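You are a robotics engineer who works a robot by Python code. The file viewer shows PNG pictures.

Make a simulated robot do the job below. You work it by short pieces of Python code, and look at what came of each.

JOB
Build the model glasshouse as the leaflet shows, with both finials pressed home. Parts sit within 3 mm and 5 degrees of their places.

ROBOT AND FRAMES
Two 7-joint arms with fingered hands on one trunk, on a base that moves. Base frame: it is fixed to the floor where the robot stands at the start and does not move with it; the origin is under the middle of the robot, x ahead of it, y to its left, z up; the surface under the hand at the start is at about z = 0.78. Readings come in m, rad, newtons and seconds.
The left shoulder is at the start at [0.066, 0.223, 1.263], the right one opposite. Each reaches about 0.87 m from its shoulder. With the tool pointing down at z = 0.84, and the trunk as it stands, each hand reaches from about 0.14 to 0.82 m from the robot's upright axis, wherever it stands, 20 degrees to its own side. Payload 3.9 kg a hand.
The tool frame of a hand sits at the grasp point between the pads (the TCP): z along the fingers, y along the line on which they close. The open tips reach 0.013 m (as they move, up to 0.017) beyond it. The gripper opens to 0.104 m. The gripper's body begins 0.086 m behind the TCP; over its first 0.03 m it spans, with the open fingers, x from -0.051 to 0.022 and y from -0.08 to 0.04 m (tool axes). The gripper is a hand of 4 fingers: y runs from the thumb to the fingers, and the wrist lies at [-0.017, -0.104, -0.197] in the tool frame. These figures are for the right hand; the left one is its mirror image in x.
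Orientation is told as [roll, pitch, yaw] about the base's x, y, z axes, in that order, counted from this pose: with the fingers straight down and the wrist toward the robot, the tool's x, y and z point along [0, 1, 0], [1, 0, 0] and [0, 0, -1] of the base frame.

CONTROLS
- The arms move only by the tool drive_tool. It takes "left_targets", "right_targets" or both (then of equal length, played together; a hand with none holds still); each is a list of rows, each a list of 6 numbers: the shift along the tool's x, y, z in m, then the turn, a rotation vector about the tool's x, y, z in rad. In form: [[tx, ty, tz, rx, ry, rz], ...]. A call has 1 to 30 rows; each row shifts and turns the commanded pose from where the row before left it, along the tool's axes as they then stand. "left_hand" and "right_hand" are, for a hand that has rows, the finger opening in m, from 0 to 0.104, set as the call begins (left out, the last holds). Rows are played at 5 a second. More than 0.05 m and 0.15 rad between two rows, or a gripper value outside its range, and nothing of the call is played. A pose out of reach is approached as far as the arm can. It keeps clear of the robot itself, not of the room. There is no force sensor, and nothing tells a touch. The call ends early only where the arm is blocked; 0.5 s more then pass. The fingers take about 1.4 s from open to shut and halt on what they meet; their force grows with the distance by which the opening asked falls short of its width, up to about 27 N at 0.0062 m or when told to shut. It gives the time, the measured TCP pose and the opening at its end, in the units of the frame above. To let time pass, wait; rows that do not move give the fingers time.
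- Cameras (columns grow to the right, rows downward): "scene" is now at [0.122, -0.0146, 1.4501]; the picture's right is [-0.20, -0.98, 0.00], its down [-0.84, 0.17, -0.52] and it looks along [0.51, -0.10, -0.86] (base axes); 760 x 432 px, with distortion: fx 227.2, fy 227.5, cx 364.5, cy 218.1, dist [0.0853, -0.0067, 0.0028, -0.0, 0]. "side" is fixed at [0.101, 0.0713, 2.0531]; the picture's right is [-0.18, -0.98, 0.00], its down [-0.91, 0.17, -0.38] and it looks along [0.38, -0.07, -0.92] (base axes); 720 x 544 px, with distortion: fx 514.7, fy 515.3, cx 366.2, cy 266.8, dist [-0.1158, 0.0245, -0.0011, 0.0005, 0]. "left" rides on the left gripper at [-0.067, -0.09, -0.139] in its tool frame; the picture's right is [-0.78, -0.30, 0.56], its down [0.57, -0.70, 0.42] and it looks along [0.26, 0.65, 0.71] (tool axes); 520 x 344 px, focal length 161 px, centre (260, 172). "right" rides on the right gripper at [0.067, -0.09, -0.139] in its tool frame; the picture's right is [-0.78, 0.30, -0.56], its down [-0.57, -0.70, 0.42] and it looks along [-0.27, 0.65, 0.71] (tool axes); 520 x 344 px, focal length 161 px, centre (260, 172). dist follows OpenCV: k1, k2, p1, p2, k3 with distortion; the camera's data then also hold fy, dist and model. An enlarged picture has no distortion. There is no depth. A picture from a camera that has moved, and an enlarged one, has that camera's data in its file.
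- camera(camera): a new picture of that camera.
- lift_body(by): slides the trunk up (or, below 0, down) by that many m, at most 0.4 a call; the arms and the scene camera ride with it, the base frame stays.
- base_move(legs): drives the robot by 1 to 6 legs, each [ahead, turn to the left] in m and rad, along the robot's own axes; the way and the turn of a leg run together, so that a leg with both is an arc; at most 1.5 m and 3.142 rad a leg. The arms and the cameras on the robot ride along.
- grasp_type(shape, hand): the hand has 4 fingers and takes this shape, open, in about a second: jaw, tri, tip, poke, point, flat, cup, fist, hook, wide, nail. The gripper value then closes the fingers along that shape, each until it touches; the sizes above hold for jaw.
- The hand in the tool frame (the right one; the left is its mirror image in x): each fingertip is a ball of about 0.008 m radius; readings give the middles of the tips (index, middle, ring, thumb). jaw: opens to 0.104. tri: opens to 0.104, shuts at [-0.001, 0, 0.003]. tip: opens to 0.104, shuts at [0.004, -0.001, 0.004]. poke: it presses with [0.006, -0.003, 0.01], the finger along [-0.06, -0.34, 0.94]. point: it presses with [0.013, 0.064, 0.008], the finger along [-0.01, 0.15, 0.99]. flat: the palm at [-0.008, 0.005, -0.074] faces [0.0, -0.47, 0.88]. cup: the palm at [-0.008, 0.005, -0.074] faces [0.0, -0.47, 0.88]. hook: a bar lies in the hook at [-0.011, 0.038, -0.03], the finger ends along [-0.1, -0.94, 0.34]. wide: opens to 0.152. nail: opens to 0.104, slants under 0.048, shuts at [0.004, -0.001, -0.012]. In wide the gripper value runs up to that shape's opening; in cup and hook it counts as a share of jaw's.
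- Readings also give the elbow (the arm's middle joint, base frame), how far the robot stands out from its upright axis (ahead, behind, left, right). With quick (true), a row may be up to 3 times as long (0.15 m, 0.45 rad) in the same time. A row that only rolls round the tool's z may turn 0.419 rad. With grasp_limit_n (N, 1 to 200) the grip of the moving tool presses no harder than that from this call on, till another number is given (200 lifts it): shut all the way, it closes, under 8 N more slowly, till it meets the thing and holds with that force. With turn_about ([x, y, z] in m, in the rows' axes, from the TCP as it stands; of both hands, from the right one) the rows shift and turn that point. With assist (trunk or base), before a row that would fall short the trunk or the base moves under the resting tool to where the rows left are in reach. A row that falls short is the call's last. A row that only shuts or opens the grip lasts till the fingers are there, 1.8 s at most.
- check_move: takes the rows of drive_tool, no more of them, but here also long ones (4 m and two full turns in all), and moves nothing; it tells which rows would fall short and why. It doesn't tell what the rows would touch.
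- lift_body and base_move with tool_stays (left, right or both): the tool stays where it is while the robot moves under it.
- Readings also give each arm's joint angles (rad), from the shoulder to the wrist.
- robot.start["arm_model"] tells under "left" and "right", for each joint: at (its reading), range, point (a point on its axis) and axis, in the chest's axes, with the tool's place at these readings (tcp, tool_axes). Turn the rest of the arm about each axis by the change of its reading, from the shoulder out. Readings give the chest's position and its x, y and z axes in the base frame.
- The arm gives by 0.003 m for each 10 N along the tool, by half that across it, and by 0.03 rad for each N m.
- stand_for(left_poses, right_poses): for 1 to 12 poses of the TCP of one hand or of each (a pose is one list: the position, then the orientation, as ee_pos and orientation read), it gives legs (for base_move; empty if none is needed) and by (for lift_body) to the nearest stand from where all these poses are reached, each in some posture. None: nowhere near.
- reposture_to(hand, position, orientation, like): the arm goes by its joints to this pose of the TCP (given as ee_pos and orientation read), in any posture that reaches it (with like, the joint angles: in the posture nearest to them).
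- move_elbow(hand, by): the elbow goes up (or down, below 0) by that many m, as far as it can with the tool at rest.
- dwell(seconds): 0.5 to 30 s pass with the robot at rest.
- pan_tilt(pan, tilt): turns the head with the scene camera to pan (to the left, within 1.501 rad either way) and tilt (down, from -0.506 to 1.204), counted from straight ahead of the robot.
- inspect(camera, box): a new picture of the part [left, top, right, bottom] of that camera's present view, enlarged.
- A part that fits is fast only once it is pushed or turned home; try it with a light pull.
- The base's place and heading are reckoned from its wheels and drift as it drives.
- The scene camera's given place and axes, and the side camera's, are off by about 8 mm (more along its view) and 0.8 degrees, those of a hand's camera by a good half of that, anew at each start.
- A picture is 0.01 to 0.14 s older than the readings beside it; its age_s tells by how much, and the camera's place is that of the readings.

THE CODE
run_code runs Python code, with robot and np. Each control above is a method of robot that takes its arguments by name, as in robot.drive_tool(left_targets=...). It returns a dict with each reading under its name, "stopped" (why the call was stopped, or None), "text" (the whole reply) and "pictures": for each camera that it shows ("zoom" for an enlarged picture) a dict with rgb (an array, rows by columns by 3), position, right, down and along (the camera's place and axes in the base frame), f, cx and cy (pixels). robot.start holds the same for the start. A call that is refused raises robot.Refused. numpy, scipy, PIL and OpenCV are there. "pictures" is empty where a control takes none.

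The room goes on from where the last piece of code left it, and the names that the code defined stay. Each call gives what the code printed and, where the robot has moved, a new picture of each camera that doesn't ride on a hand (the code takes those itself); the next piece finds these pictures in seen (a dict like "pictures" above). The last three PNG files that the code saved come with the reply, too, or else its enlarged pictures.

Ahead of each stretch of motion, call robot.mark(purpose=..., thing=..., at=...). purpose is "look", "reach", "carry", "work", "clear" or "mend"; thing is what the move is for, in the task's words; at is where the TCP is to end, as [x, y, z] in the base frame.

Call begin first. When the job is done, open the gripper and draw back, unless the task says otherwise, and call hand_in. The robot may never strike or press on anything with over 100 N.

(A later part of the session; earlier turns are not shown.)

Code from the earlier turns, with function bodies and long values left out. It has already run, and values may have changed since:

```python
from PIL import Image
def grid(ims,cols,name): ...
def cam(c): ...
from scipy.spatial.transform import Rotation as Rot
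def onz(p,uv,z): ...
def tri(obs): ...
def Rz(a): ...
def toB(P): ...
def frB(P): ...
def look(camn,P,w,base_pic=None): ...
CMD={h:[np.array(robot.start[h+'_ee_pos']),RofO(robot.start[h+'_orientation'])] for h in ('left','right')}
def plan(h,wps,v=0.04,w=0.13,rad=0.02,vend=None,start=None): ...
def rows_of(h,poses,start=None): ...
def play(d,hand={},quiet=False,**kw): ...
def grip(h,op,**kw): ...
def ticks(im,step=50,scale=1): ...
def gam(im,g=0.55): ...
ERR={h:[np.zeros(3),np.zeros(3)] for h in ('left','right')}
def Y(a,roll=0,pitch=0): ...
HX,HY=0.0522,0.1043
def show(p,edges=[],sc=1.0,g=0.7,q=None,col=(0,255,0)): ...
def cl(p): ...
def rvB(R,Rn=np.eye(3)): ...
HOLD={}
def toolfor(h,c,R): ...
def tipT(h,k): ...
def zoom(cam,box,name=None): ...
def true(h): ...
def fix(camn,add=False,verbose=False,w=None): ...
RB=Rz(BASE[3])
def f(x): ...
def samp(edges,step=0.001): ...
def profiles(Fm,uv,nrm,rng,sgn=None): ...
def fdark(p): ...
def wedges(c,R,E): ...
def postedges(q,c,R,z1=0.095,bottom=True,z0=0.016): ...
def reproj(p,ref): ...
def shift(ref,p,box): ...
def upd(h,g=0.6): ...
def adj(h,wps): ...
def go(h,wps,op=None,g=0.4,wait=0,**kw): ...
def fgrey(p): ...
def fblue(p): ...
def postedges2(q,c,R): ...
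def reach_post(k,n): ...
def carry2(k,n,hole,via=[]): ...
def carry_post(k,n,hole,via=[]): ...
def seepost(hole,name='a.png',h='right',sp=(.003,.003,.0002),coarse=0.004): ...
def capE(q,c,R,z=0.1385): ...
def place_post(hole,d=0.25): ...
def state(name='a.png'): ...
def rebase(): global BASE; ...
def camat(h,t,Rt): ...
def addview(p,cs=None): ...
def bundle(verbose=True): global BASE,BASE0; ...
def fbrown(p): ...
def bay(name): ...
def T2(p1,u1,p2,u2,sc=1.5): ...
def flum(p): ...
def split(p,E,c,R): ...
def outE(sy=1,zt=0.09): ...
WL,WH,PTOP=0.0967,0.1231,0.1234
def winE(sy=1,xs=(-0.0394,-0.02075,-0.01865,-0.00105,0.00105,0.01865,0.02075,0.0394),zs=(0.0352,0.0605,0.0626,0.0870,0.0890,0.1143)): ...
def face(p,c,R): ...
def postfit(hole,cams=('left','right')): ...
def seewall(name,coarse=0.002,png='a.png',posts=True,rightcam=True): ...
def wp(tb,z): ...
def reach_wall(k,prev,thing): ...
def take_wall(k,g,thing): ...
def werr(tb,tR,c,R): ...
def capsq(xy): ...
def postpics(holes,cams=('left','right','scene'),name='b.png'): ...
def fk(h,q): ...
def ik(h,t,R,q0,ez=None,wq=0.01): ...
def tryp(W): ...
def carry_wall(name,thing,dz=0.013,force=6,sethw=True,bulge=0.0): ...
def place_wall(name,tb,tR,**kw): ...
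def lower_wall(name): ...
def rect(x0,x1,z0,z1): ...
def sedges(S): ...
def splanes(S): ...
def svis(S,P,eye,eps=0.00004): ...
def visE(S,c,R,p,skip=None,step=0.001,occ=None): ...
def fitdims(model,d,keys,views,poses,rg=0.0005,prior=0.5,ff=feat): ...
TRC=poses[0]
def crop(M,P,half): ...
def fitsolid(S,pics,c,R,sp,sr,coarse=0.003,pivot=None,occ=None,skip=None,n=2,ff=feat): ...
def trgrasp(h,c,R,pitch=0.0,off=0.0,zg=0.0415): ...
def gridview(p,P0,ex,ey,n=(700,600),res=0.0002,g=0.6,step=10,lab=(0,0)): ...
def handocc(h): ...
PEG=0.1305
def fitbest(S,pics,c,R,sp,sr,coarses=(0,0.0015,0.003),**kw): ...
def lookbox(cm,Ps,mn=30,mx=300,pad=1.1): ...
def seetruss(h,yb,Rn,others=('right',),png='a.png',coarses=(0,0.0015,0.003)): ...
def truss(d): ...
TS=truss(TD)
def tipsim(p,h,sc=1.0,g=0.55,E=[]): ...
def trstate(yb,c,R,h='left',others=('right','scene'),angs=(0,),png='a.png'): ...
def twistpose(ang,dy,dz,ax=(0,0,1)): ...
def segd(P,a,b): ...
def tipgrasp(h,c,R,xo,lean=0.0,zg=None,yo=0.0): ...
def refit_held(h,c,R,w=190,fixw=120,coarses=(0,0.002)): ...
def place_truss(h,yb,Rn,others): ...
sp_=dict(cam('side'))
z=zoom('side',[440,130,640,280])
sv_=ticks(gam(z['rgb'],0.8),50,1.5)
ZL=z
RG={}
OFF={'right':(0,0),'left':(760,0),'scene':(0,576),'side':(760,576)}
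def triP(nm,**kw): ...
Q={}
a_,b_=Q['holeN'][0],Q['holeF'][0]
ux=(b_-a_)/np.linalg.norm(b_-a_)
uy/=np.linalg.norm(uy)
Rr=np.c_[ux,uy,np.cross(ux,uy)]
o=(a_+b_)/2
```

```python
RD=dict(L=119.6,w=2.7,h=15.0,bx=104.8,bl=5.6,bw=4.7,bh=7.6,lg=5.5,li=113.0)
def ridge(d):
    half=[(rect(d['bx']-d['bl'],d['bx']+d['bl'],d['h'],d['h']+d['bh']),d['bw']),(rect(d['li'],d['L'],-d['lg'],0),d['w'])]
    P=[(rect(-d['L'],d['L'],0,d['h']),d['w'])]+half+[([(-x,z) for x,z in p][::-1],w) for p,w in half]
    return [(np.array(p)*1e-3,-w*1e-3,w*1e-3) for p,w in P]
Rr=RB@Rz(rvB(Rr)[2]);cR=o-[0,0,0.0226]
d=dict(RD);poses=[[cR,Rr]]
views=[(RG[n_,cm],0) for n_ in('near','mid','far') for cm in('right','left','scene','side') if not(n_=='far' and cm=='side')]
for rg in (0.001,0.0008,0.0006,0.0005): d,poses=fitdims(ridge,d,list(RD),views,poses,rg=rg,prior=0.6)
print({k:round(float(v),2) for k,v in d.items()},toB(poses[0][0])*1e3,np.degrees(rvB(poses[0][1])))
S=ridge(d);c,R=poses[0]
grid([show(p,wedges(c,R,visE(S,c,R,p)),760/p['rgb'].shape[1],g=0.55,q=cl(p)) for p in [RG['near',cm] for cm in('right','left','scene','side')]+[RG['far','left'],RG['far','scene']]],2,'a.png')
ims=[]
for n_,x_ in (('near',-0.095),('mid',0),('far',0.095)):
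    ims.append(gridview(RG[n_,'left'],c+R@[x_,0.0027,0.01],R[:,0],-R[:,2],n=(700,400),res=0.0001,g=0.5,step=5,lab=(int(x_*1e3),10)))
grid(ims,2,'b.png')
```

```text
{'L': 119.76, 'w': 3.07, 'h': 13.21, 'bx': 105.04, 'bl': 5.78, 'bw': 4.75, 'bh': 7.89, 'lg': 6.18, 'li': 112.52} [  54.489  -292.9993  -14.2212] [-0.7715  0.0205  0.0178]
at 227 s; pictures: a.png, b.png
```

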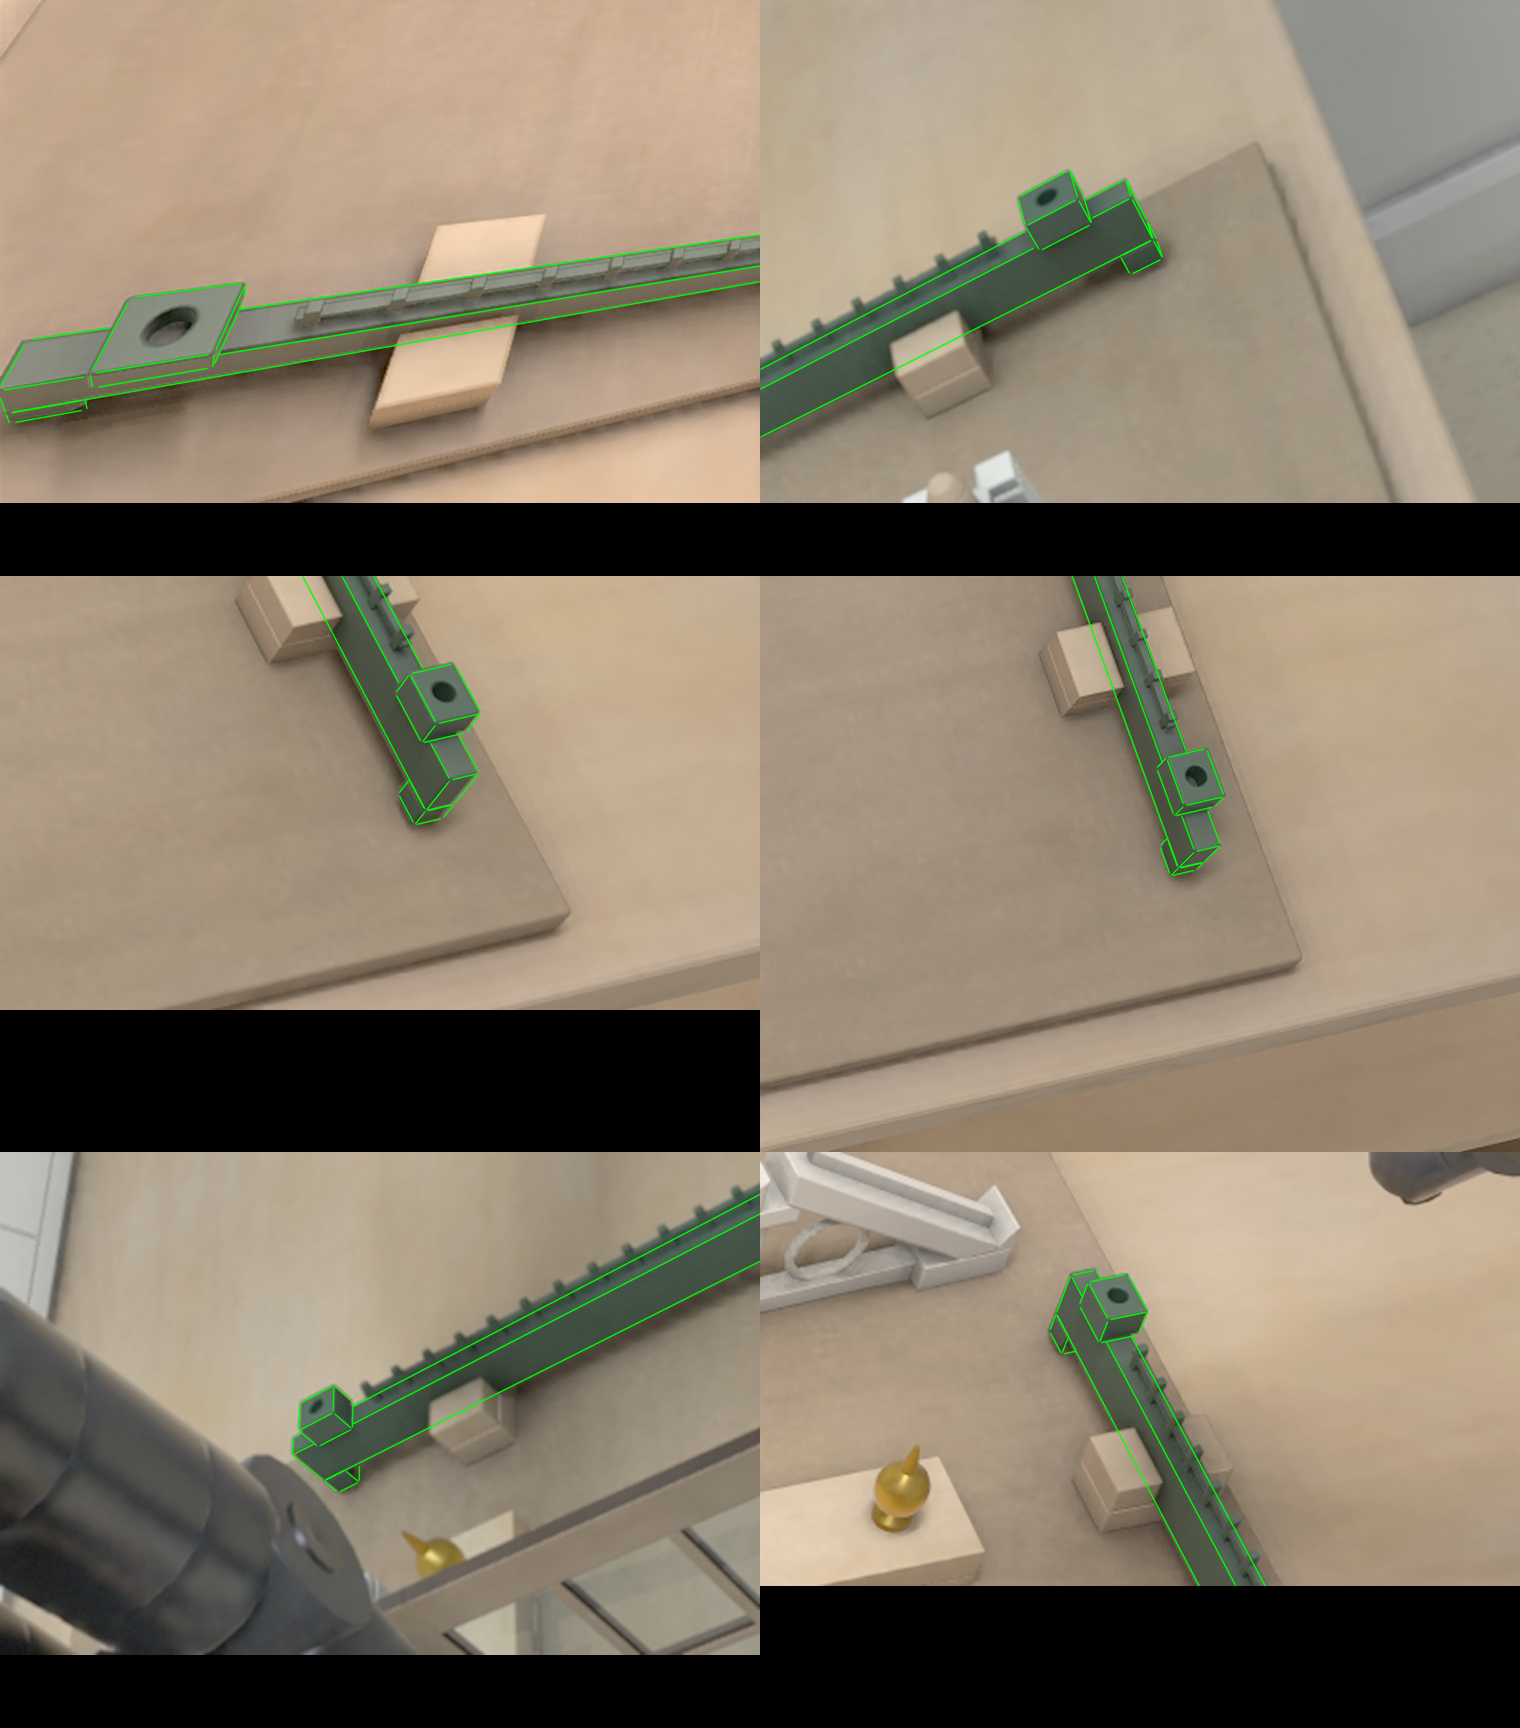

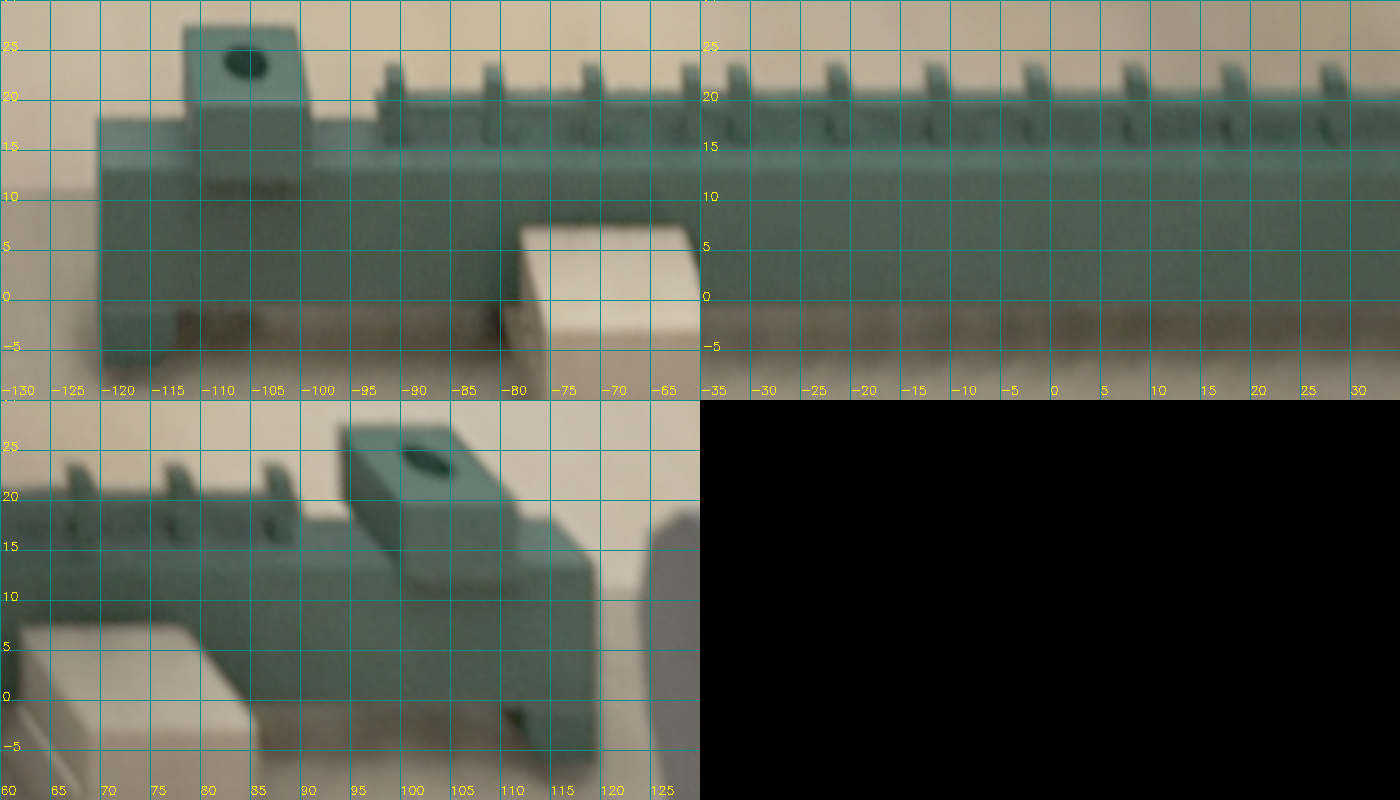

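```python
RD={k:float(v) for k,v in d.items()};RD.update(h=14.0,bh=8.0,w=3.0,bx=104.8,lg=5.6);RS=ridge(RD);RID=[c-[0,0,0.0008],RB@Rz(rvB(R)[2])]
RLP=Y(np.radians(-62),0,-0.30);TLP=frB([0.0,0.325,0.26])-RLP@np.array([-0.067,-0.09,-0.139]);print(TLP,toB(TLP))
gC,RgC=tipgrasp('right',*TRC,0.0105,lean=0.0,zg=0.0418);print(gC)
pl=true('left')[0];upd('left',0.5);fix('right',w=110);print(ERR)
WLp=[(pl+[0,0,0.045],None),(np.r_[TLP[:2]+[-0.03,-0.04],pl[2]+0.05],RLP),(TLP,RLP)]
WRp=[(gC+[0,0,0.09],RgC),(gC+[0,0,0.028],RgC)]
psl=plan('left',adj('left',WLp),v=0.035,w=0.12,rad=0.018);psr=plan('right',adj('right',WRp),v=0.035,w=0.12,rad=0.02)
n=max(len(psl),len(psr));print(len(psl),len(psr))
rr=robot.check_move(left_targets=rows_of('left',psl+[psl[-1]]*(n-len(psl))),right_targets=rows_of('right',psr+[psr[-1]]*(n-len(psr))));print(rr['text'][:300])
print(np.round([toB(p_)*1e3 for p_,_ in psl]))
```

```text
[0.5462 0.143  0.9658] [0.1188 0.2443 0.1538]
[ 0.6446 -0.3107  0.8368]
{'left': [array([ 0.0021,  0.0009, -0.0002]), array([-0.0034, -0.0018,  0.0019])], 'right': [array([0.001 , 0.0004, 0.0005]), array([ 0.0038,  0.0005, -0.0032])]}
12 15
every row is in reach
left fingertips at the last pose, as now bent (base frame): [[0.548, 0.122, 0.967], [0.546, 0.164, 1.008], [0.56, 0.179, 1.016], [0.535, 0.161, 0.956]]
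right fingertips at the last pose, as now bent (base frame): [[0.669, -0.307, 0.859], [0.638, -0.321, 0.91], [0.632, -0.339, 0
[[ -8.  -0. 183.]
 [ -7.   3. 208.]
 [  4.  28. 215.]
 [ 19.  60. 216.]
 [ 33.  91. 217.]
 [ 47. 122. 217.]
 [ 62. 154. 218.]
 [ 76. 185. 219.]
 [ 90. 211. 209.]
 [103. 227. 181.]
 [112. 238. 163.]
 [117. 243. 154.]]
at 227 s; pictures: scene, side, 2796_zoom.png, 2798_zoom.png, 2800_zoom.png
```

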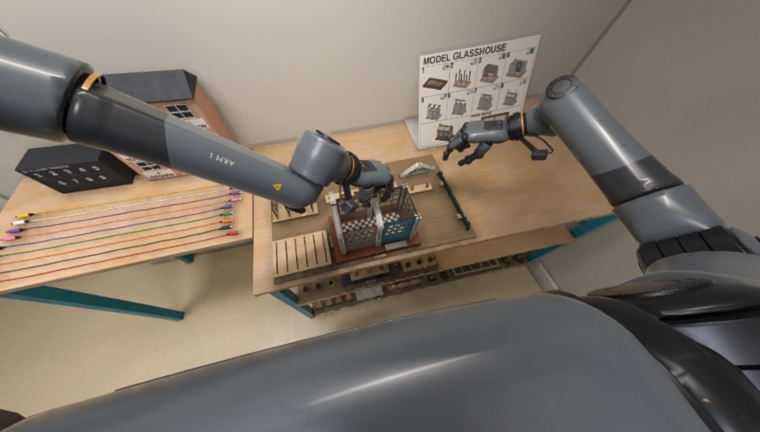

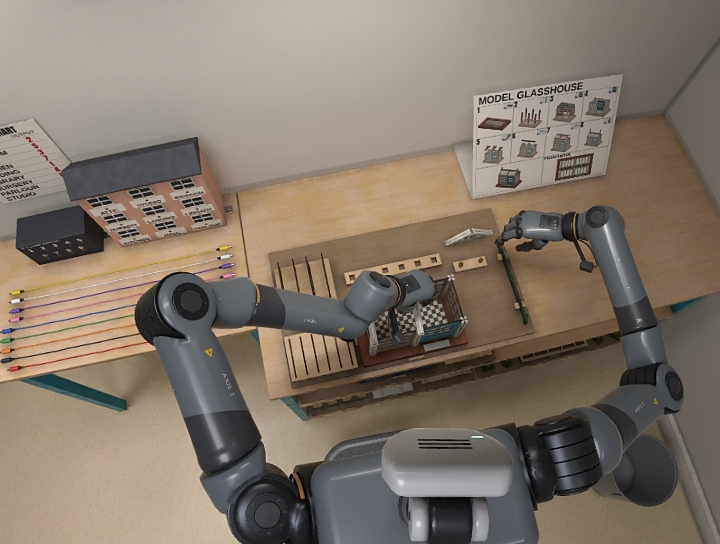

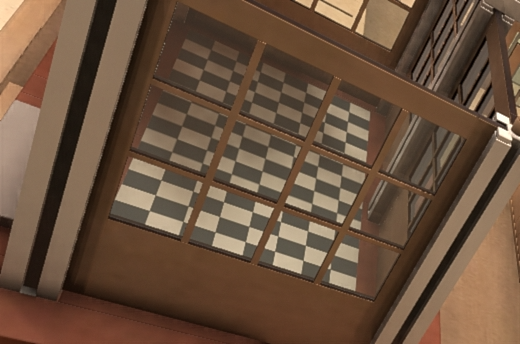

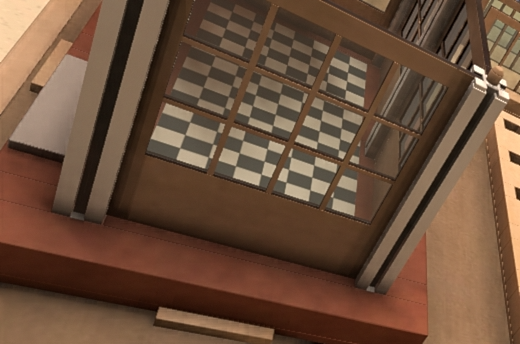

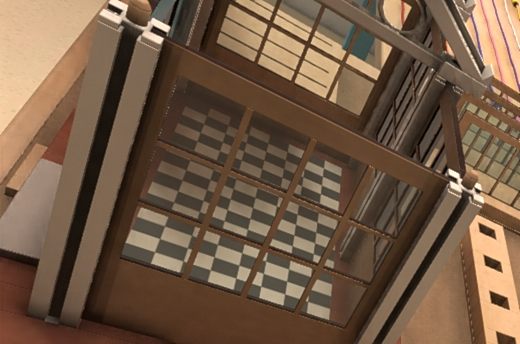

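```python
robot.mark(purpose='reach',thing='truss',at=gC.tolist())
r=play({'left':psl,'right':psr},{'right':0.026})
fix('right',w=110,verbose=True);fix('left',w=110,verbose=True);fix('side');fix('scene');rebase()
c,R=TRC
a=look('right',c+[0,0,0.02],150)
c,R,sd,inl=fitsolid(TS,[a],c,R,(.002,.002,.001),(.004,.004,.01),coarse=0.002,occ=handocc('right'));print(toB(c)*1e3,np.degrees(rvB(R)),inl);TRC2=[c,R]
n1=look('left',frB([0,HY,PTOP+0.046]),22);n2=look('left',frB([0,0,PTOP+0.046]),16)
lw=look('left',frB([0,0.05,0.12]),170)
grid([show(a,wedges(c,R,visE(TS,c,R,a)),1.45,q=cl(a)),show(lw,[],1.45),gridview(n1,frB([0,HY+0.007,PTOP+0.046]),-RB[:,0],-RB[:,2],n=(750,500),res=0.00004,step=2,lab=(0,46)),gridview(n2,frB([0,0.007,PTOP+0.046]),-RB[:,0],-RB[:,2],n=(750,500),res=0.00004,step=2,lab=(0,46))],2,'a.png')
print([np.round(R.T@(tipT('right',k)-c)*1e3,1) for k in (0,3)])
```

```text
left t 230.4 pos [0.5448 0.1429 0.9645] ori [-0.002 -0.301 -1.043] err mm [ 0.7  0.9 -1.5] w 0.0262 stop None
right t 230.4 pos [ 0.6445 -0.3104  0.8642] ori [ 0.005  0.    -0.181] err mm [ 0.8  0.7 -0.1] w 0.0244 stop None
right no checker 0
left 141 fix mm/mrad [-0.6  0.5 -0.3  0.2 -1.1  0.7] rms 0.35
base shift [0.4127 0.153  0.4379] 70 0.5752477780079913
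[ 199.6599 -219.529   -21.3846] [-0.3101  0.1254 92.3695] [(538, 810)]
[array([  9.3, -21.1,  69.6]), array([12.8, 21.9, 70.5])]
at 230 s; pictures: scene, side, a.png
```

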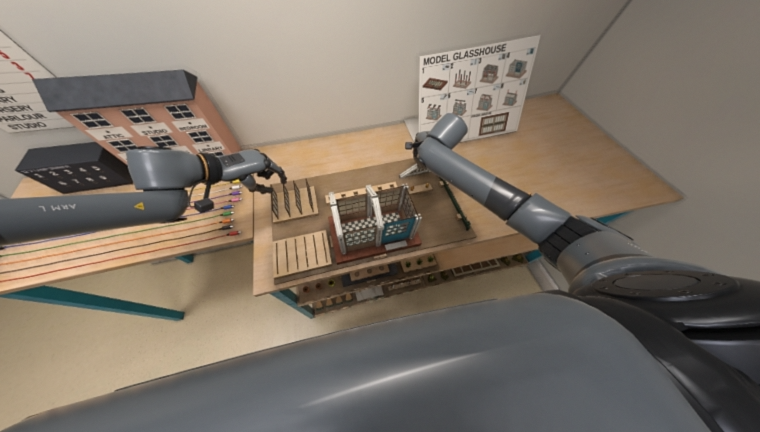

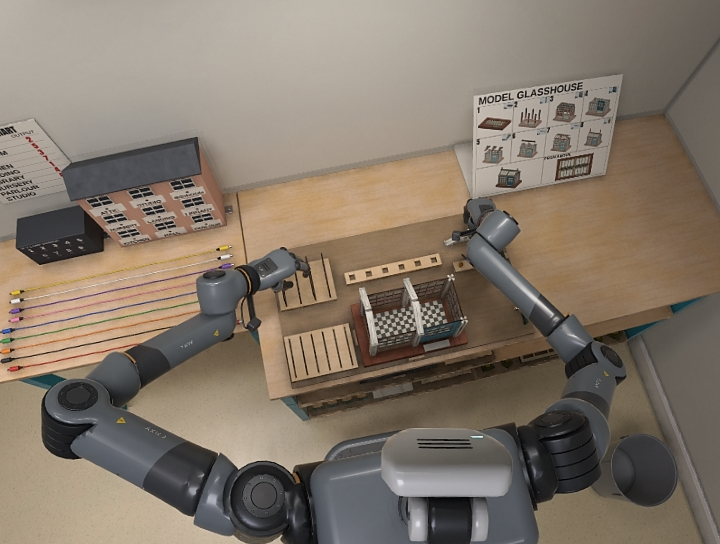

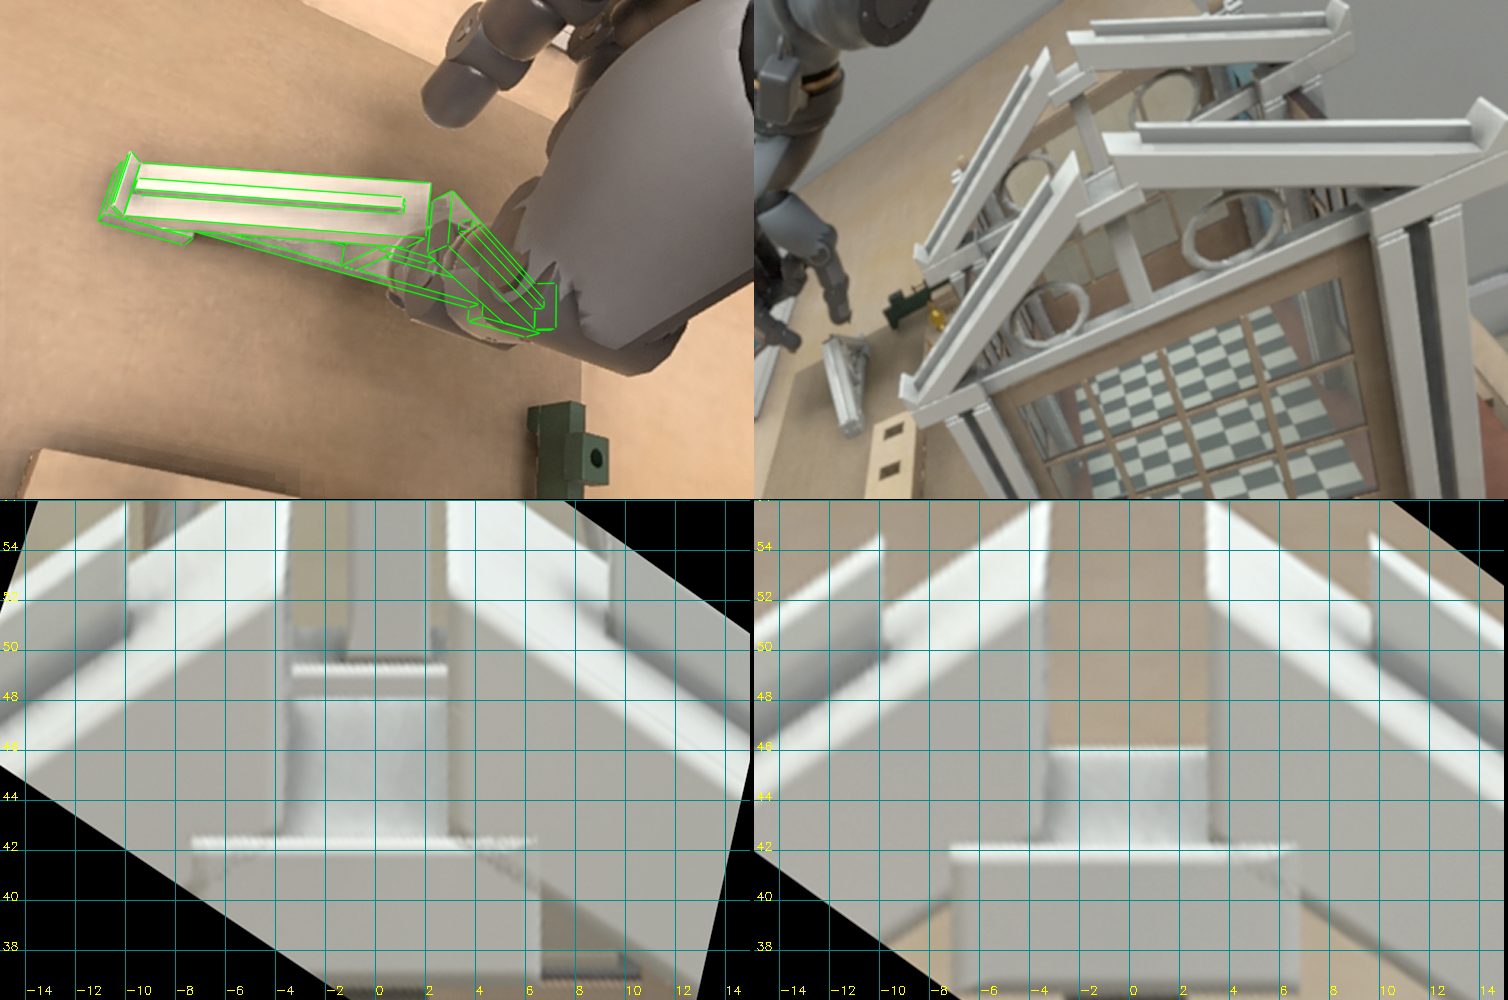

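```python
gC,RgC=tipgrasp('right',*TRC2,0.0105,lean=-0.01,zg=0.0420)
upd('right',0.8)
r=go('right',[(gC+[0,0,0.012],RgC),(gC,RgC)],v=0.01,w=0.05,rad=0.004,quiet=True,g=0)
c,R=TRC2
tp=np.array([R.T@(tipT('right',k)-c)*1e3 for k in(0,3)]);print('tips in truss frame',np.round(tp,1))
if abs(tp[:,2].mean()-42)<1.5 and abs(tp[:,0].mean()-11.3)<2:
    r=grip('right',0.0,grasp_limit_n=7);print(r['right_fingertips'])
    grid([refit_held('right',*TRC2)],1,'a.png')
```

```text
tips in truss frame [[  7.3 -21.5  42.4]
 [ 11.   21.5  43.1]]
at 232 s; pictures: scene, side
```

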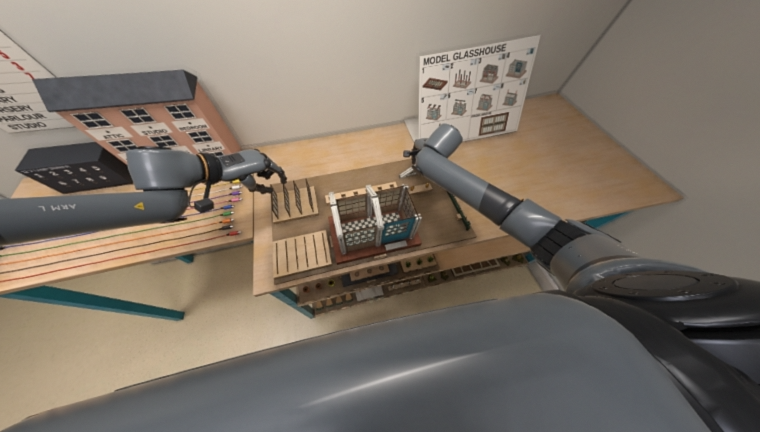

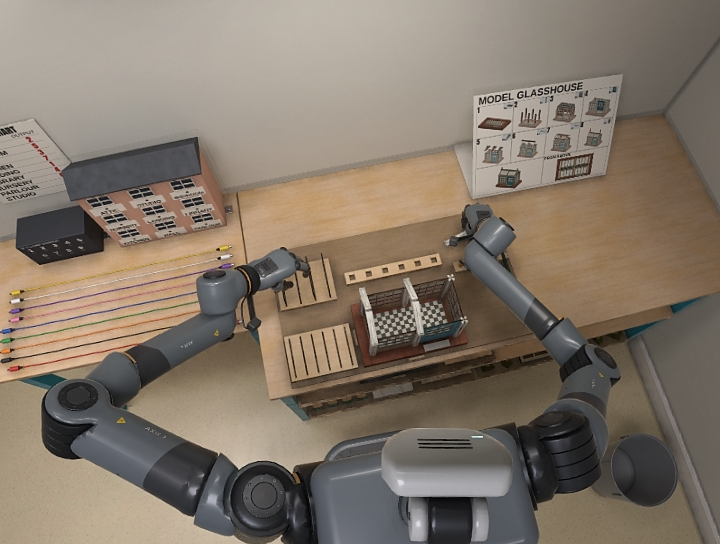

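```python
p0,R0_=CMD['right'];d_=TRC2[1][:,0]*0.002+[0,0,-0.0006]
r=play({'right':[(p0+d_,R0_),(p0+d_,R0_)]},{'right':0.0},grasp_limit_n=7);print(r['right_fingertips'])
if r['right_grip_width']>0.014: r=grip('right',0.0)
grid([refit_held('right',*TRC2)],1,'a.png')
```

```text
right t 232.5 pos [ 0.6451 -0.3099  0.8352] ori [-0.003 -0.009 -0.188] err mm [ 1.6 -0.4 -0.7] w 0.0041 stop None
[[0.0079, 0.0118, 0.0046], [-0.0103, -0.0034, -0.0468], [-0.03, -0.0064, -0.0541], [-0.0001, -0.0144, 0.0042]]
right no checker 0
[ 199.4065 -219.7876  -22.1778] [-0.2623 -0.3032  2.37  ] [(441, 701)]
tips in truss [[12.2, -13.2, 40.7], [11.5, 14.2, 41.0]]
at 232 s; pictures: scene, side, a.png
```

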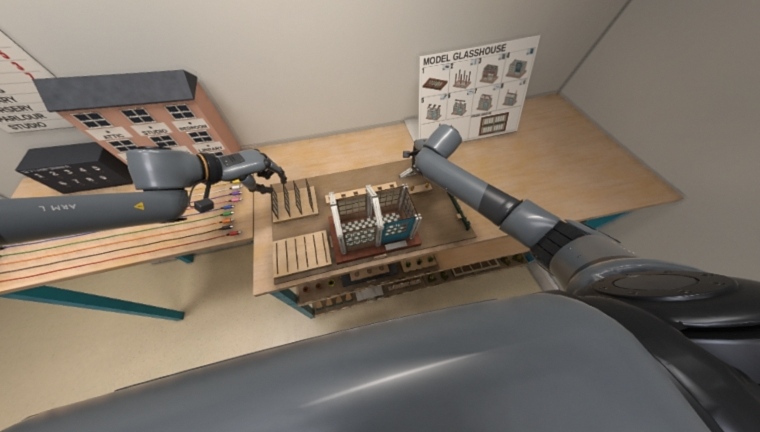

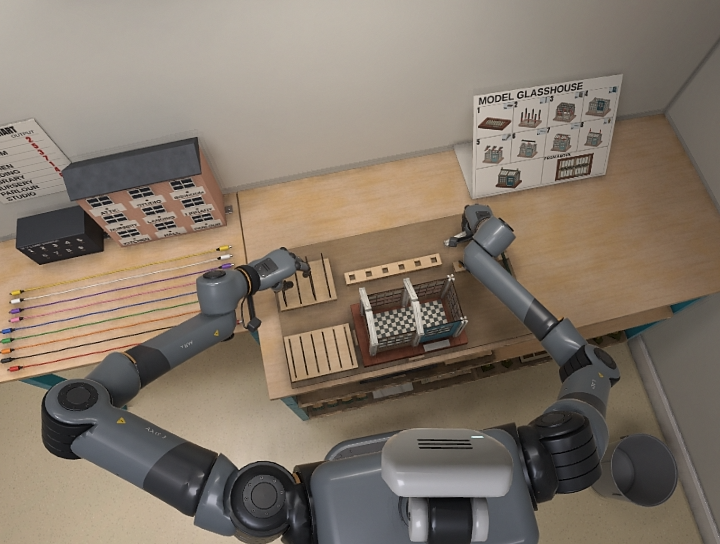

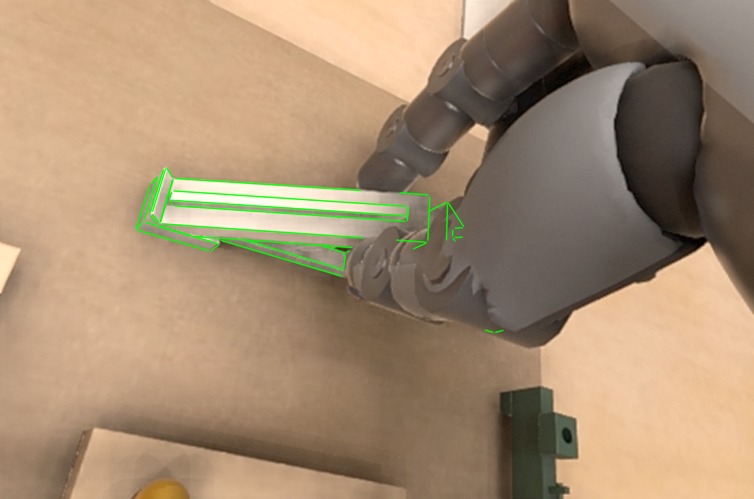

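```python
RN=RB@Rz(np.pi)
t0,R0t=true('right');upd('right',0.5)
t1,R1t=toolfor('right',frB([0,-HY,PEG+0.012]),RN)
Rm=R0t@Rot.from_rotvec(Rot.from_matrix(R0t.T@R1t).as_rotvec()*0.4).as_matrix()
W=[(t0+[0,0,0.06],R0t),(np.r_[t0[:2]*0.72+t1[:2]*0.28,t1[2]+0.024],Rm),(t1+[0,0,0.022],R1t),(t1,R1t)]
ps=plan('right',adj('right',W),v=0.04,w=0.14,rad=0.016)
HL=HOLD['right']
print(np.array([np.round(np.r_[toB(p_+Q@HL[0]+Q@HL[1]@[-0.068,0,0]),toB(p_+Q@HL[0]+Q@HL[1]@[0.068,0,0])]*1e3) for p_,Q in ps]))
rr=robot.check_move(right_targets=rows_of('right',ps[:30]));print(len(ps),rr['text'][:80])
if 'every row' in rr['text']:
    robot.mark(purpose='carry',thing='truss',at=toolfor('right',frB([0,-HY,PTOP]),RN)[0].tolist())
    play({'right':ps})
    c,R,e=seetruss('right',-HY,RN,others=('left','scene'),coarses=(0,0.002,0.004))
```

```text
[[ 201. -288.   -5.  195. -152.   -6.]
 [ 201. -288.   26.  195. -152.   25.]
 [ 199. -283.   59.  181. -148.   58.]
 [ 196. -274.   88.  160. -143.   86.]
 [ 193. -264.  117.  139. -139.  115.]
 [ 189. -252.  145.  118. -136.  144.]
 [ 182. -238.  167.   96. -133.  166.]
 [ 168. -220.  167.   68. -127.  166.]
 [ 152. -200.  167.   41. -122.  166.]
 [ 135. -179.  166.   14. -117.  166.]
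 [ 117. -158.  166.  -12. -114.  166.]
 [  97. -137.  166.  -36. -110.  165.]
 [  76. -115.  165.  -59. -107.  165.]
 [  67. -105.  156.  -69. -105.  156.]
 [  67. -105.  143.  -69. -105.  143.]]
15 every row is in reach
right fingertips at the last pose, as now bent (base frame
right t 235.9 pos [ 0.4333 -0.212   0.9997] ori [ 0.005 -0.002  1.344] err mm [ 0.4 -0.4 -0.6] w 0.0093 stop None
holes-pegs mm [[-1.61, 3.37, 17.56], [-1.26, -4.27, 21.6]] rot [-2.1   2.05  4.22] [(423, 682), (184, 682), (448, 682), (307, 1321), (573, 1014)] hold [-6.7  1.6 45.1]
at 236 s; pictures: scene, side, a.png
```

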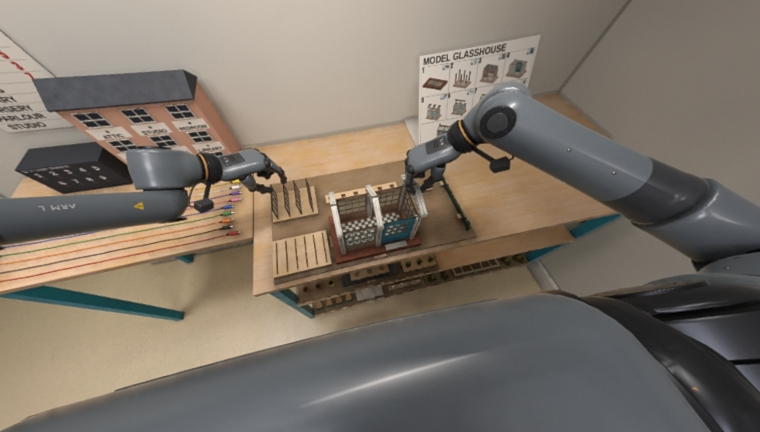

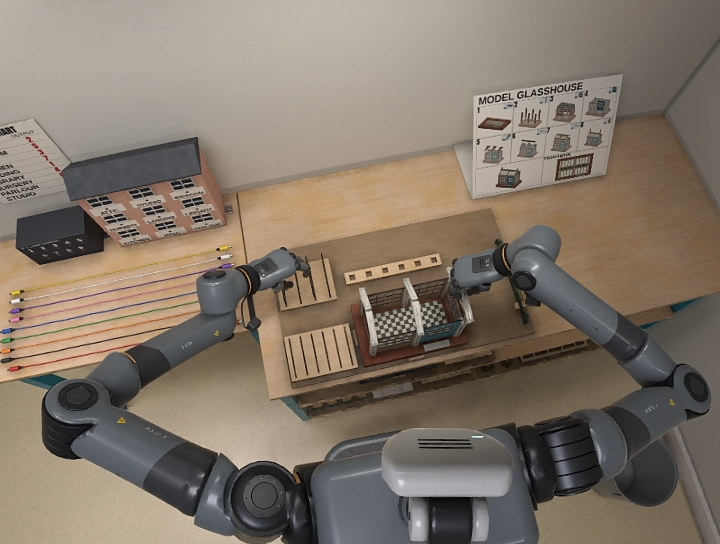

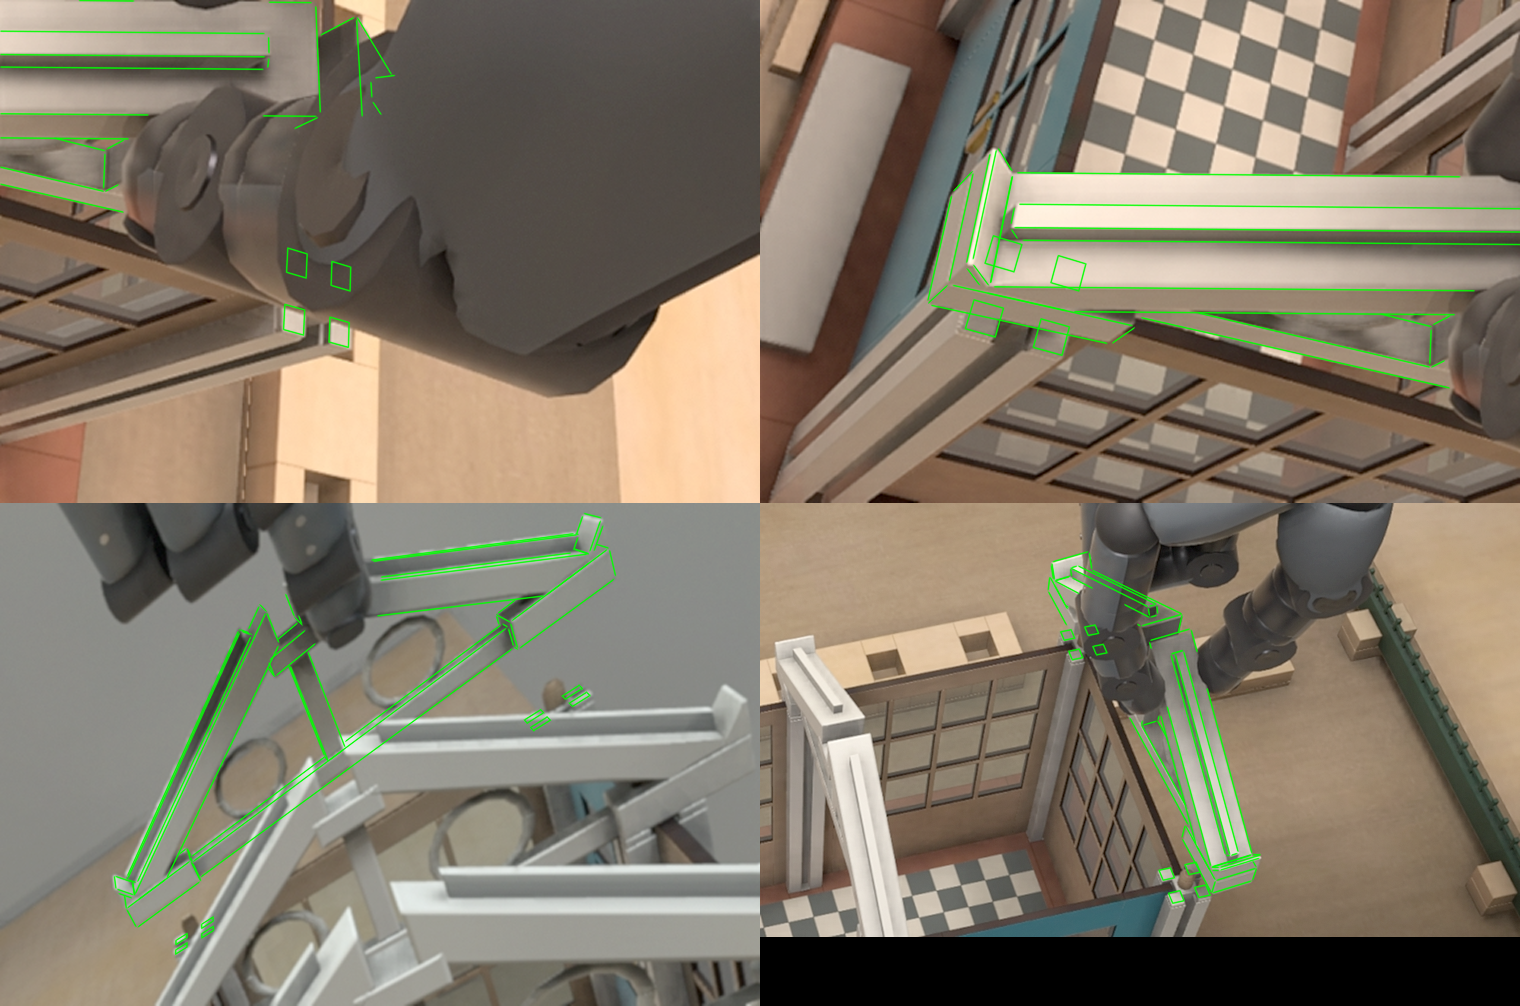

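```python
ok=place_truss('right',-HY,RN,('left','scene'));print(ok)
```

```text
holes-pegs mm [[0.76, -0.57, 9.69], [0.76, -0.29, 9.13]] rot [ 0.11 -0.3  -0.15] [(378, 685), (200, 685), (466, 685), (334, 1320), (554, 1056)] hold [-6.7  1.3 44.5]
holes-pegs mm [[0.29, -0.7, 3.49], [0.29, -0.5, 3.27]] rot [-0.23 -0.13 -0.11] [(394, 683), (197, 683), (444, 683), (393, 1317), (550, 1053)] hold [-6.5  1.2 44.6]
lag 0.461832854892652
holes-pegs mm [[0.38, -0.68, -0.07], [0.38, -0.43, 0.23]] rot [-0.24  0.16 -0.14] [(434, 690), (206, 690), (446, 690), (387, 1314), (576, 1056)] hold [-6.4  1.3 44.7]
lag 0.30240892066946135
True
at 239 s; pictures: scene, side, a.png
```

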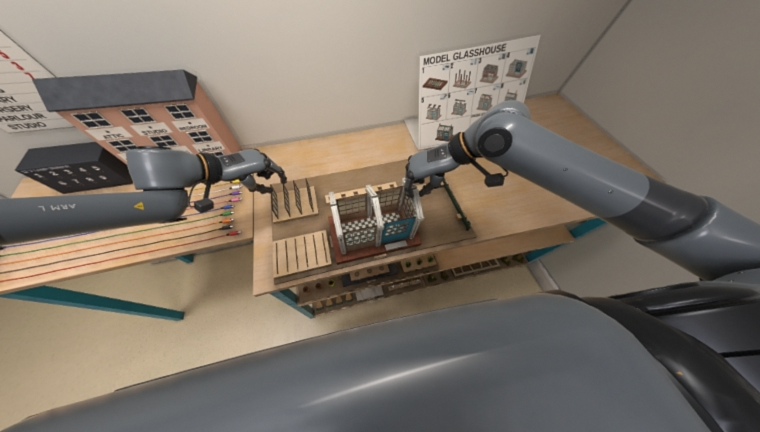

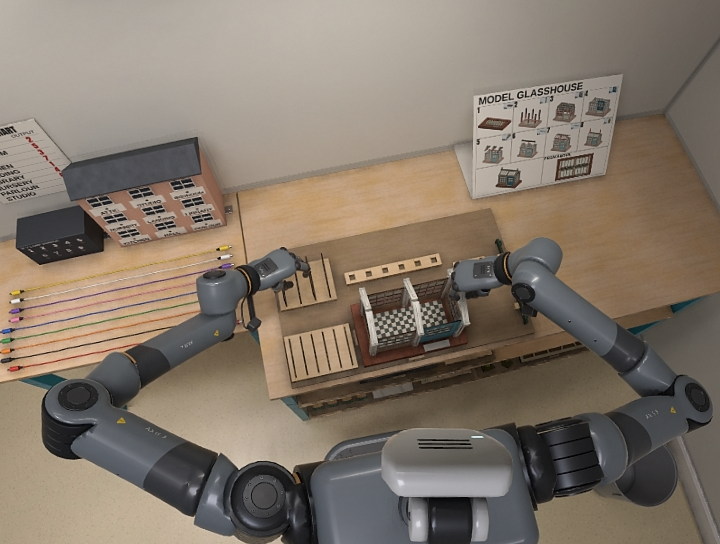

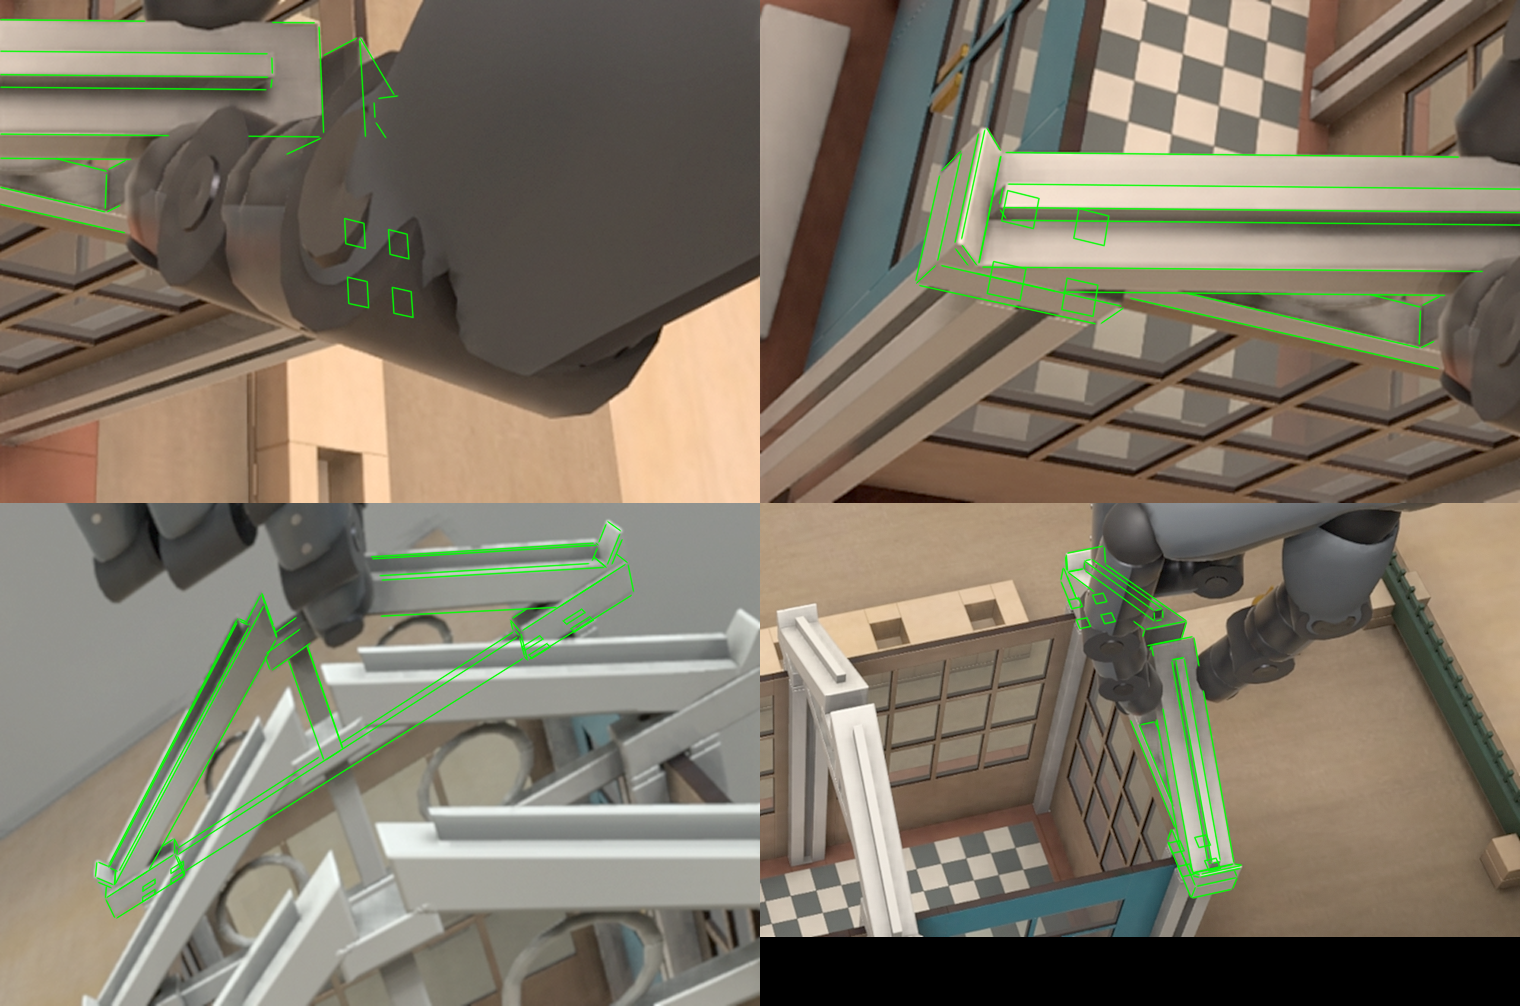

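```python
robot.mark(purpose='clear',thing='truss',at=(true('right')[0]+[0,0,0.03]).tolist())
r=grip('right',0.026,quiet=True)
c,R=trstate(-HY,frB([0,-HY,PTOP+0.0003]),RN,h='right',others=('left','scene'),png='b.png')
def ridgegrasp(c,R,xo=0.017,zg=0.0088):
    Rt=Y(rvB(R)[2]+np.radians(90-22.5));return c+R@[xo,0,0]+[0,0,zg]-Rt@np.array([0.0036,-0.0008,0.004]),Rt
gR,RgR=ridgegrasp(*RID);print(gR)
if abs(np.degrees(rvB(R,Rz(np.pi))[0]))<1.5:
    p=true('right')[0];upd('right',0.5)
    robot.mark(purpose='reach',thing='ridge beam',at=gR.tolist())
    r=play({'right':plan('right',adj('right',[(p+[0,0,0.04],None),(p+[0.02,-0.09,0.04],None),(gR+[0,0,0.10],RgR),(gR+[0,0,0.03],RgR)]),v=0.04,rad=0.018)},{'right':0.026})
    fix('right',w=110,verbose=True);c,R=RID;oc=handocc('right')
    P_=[look('right',c+R@[x_,0,0.01],w_) for x_,w_ in((-0.085,130),(-0.01,120),(0.09,70))]
    c,R,sd,inl=fitsolid(RS,P_,c,R,(.002,.002,.001),(.004,.004,.004),coarse=0.002,occ=oc);print(toB(c)*1e3,np.degrees(rvB(R)),inl);RID2=[c,R]
    grid([show(p,wedges(c,R,visE(RS,c,R,p,occ=oc)),1.45,q=cl(p)) for p in P_],2,'a.png')
```

```text
truss-nominal [ 0.2618 -0.1374  0.0289] rot [  0.0188   0.0754 179.2432] [(446, 793), (271, 793), (476, 793), (356, 1313), (662, 1238)]
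thumb in truss frame [14.4834 20.7927 40.5743] tips [[0.0089, 0.0197, 0.0033], [-0.0117, -0.0027, -0.0468], [-0.0306, -0.0077, -0.0565], [-0.0003, -0.021, 0.0033]] true-cmd [ 2.0734 -0.1321 -0.1064]
[ 0.5248 -0.3963  0.8098]
right t 243.6 pos [ 0.5237 -0.3971  0.8384] ori [ 0.005 -0.001  1.224] err mm [ 0.6 -0.7 -1.7] w 0.0274 stop None
right 158 fix mm/mrad [ 1.4 -0.5 -0.1 -1.5 -0.2  1.1] rms 0.35
[  54.3061 -292.9972  -13.893 ] [-0.6543 -0.2941 -0.1003] [(242, 565), (202, 565), (27, 565)]
at 244 s; pictures: scene, side, b.png, a.png
```

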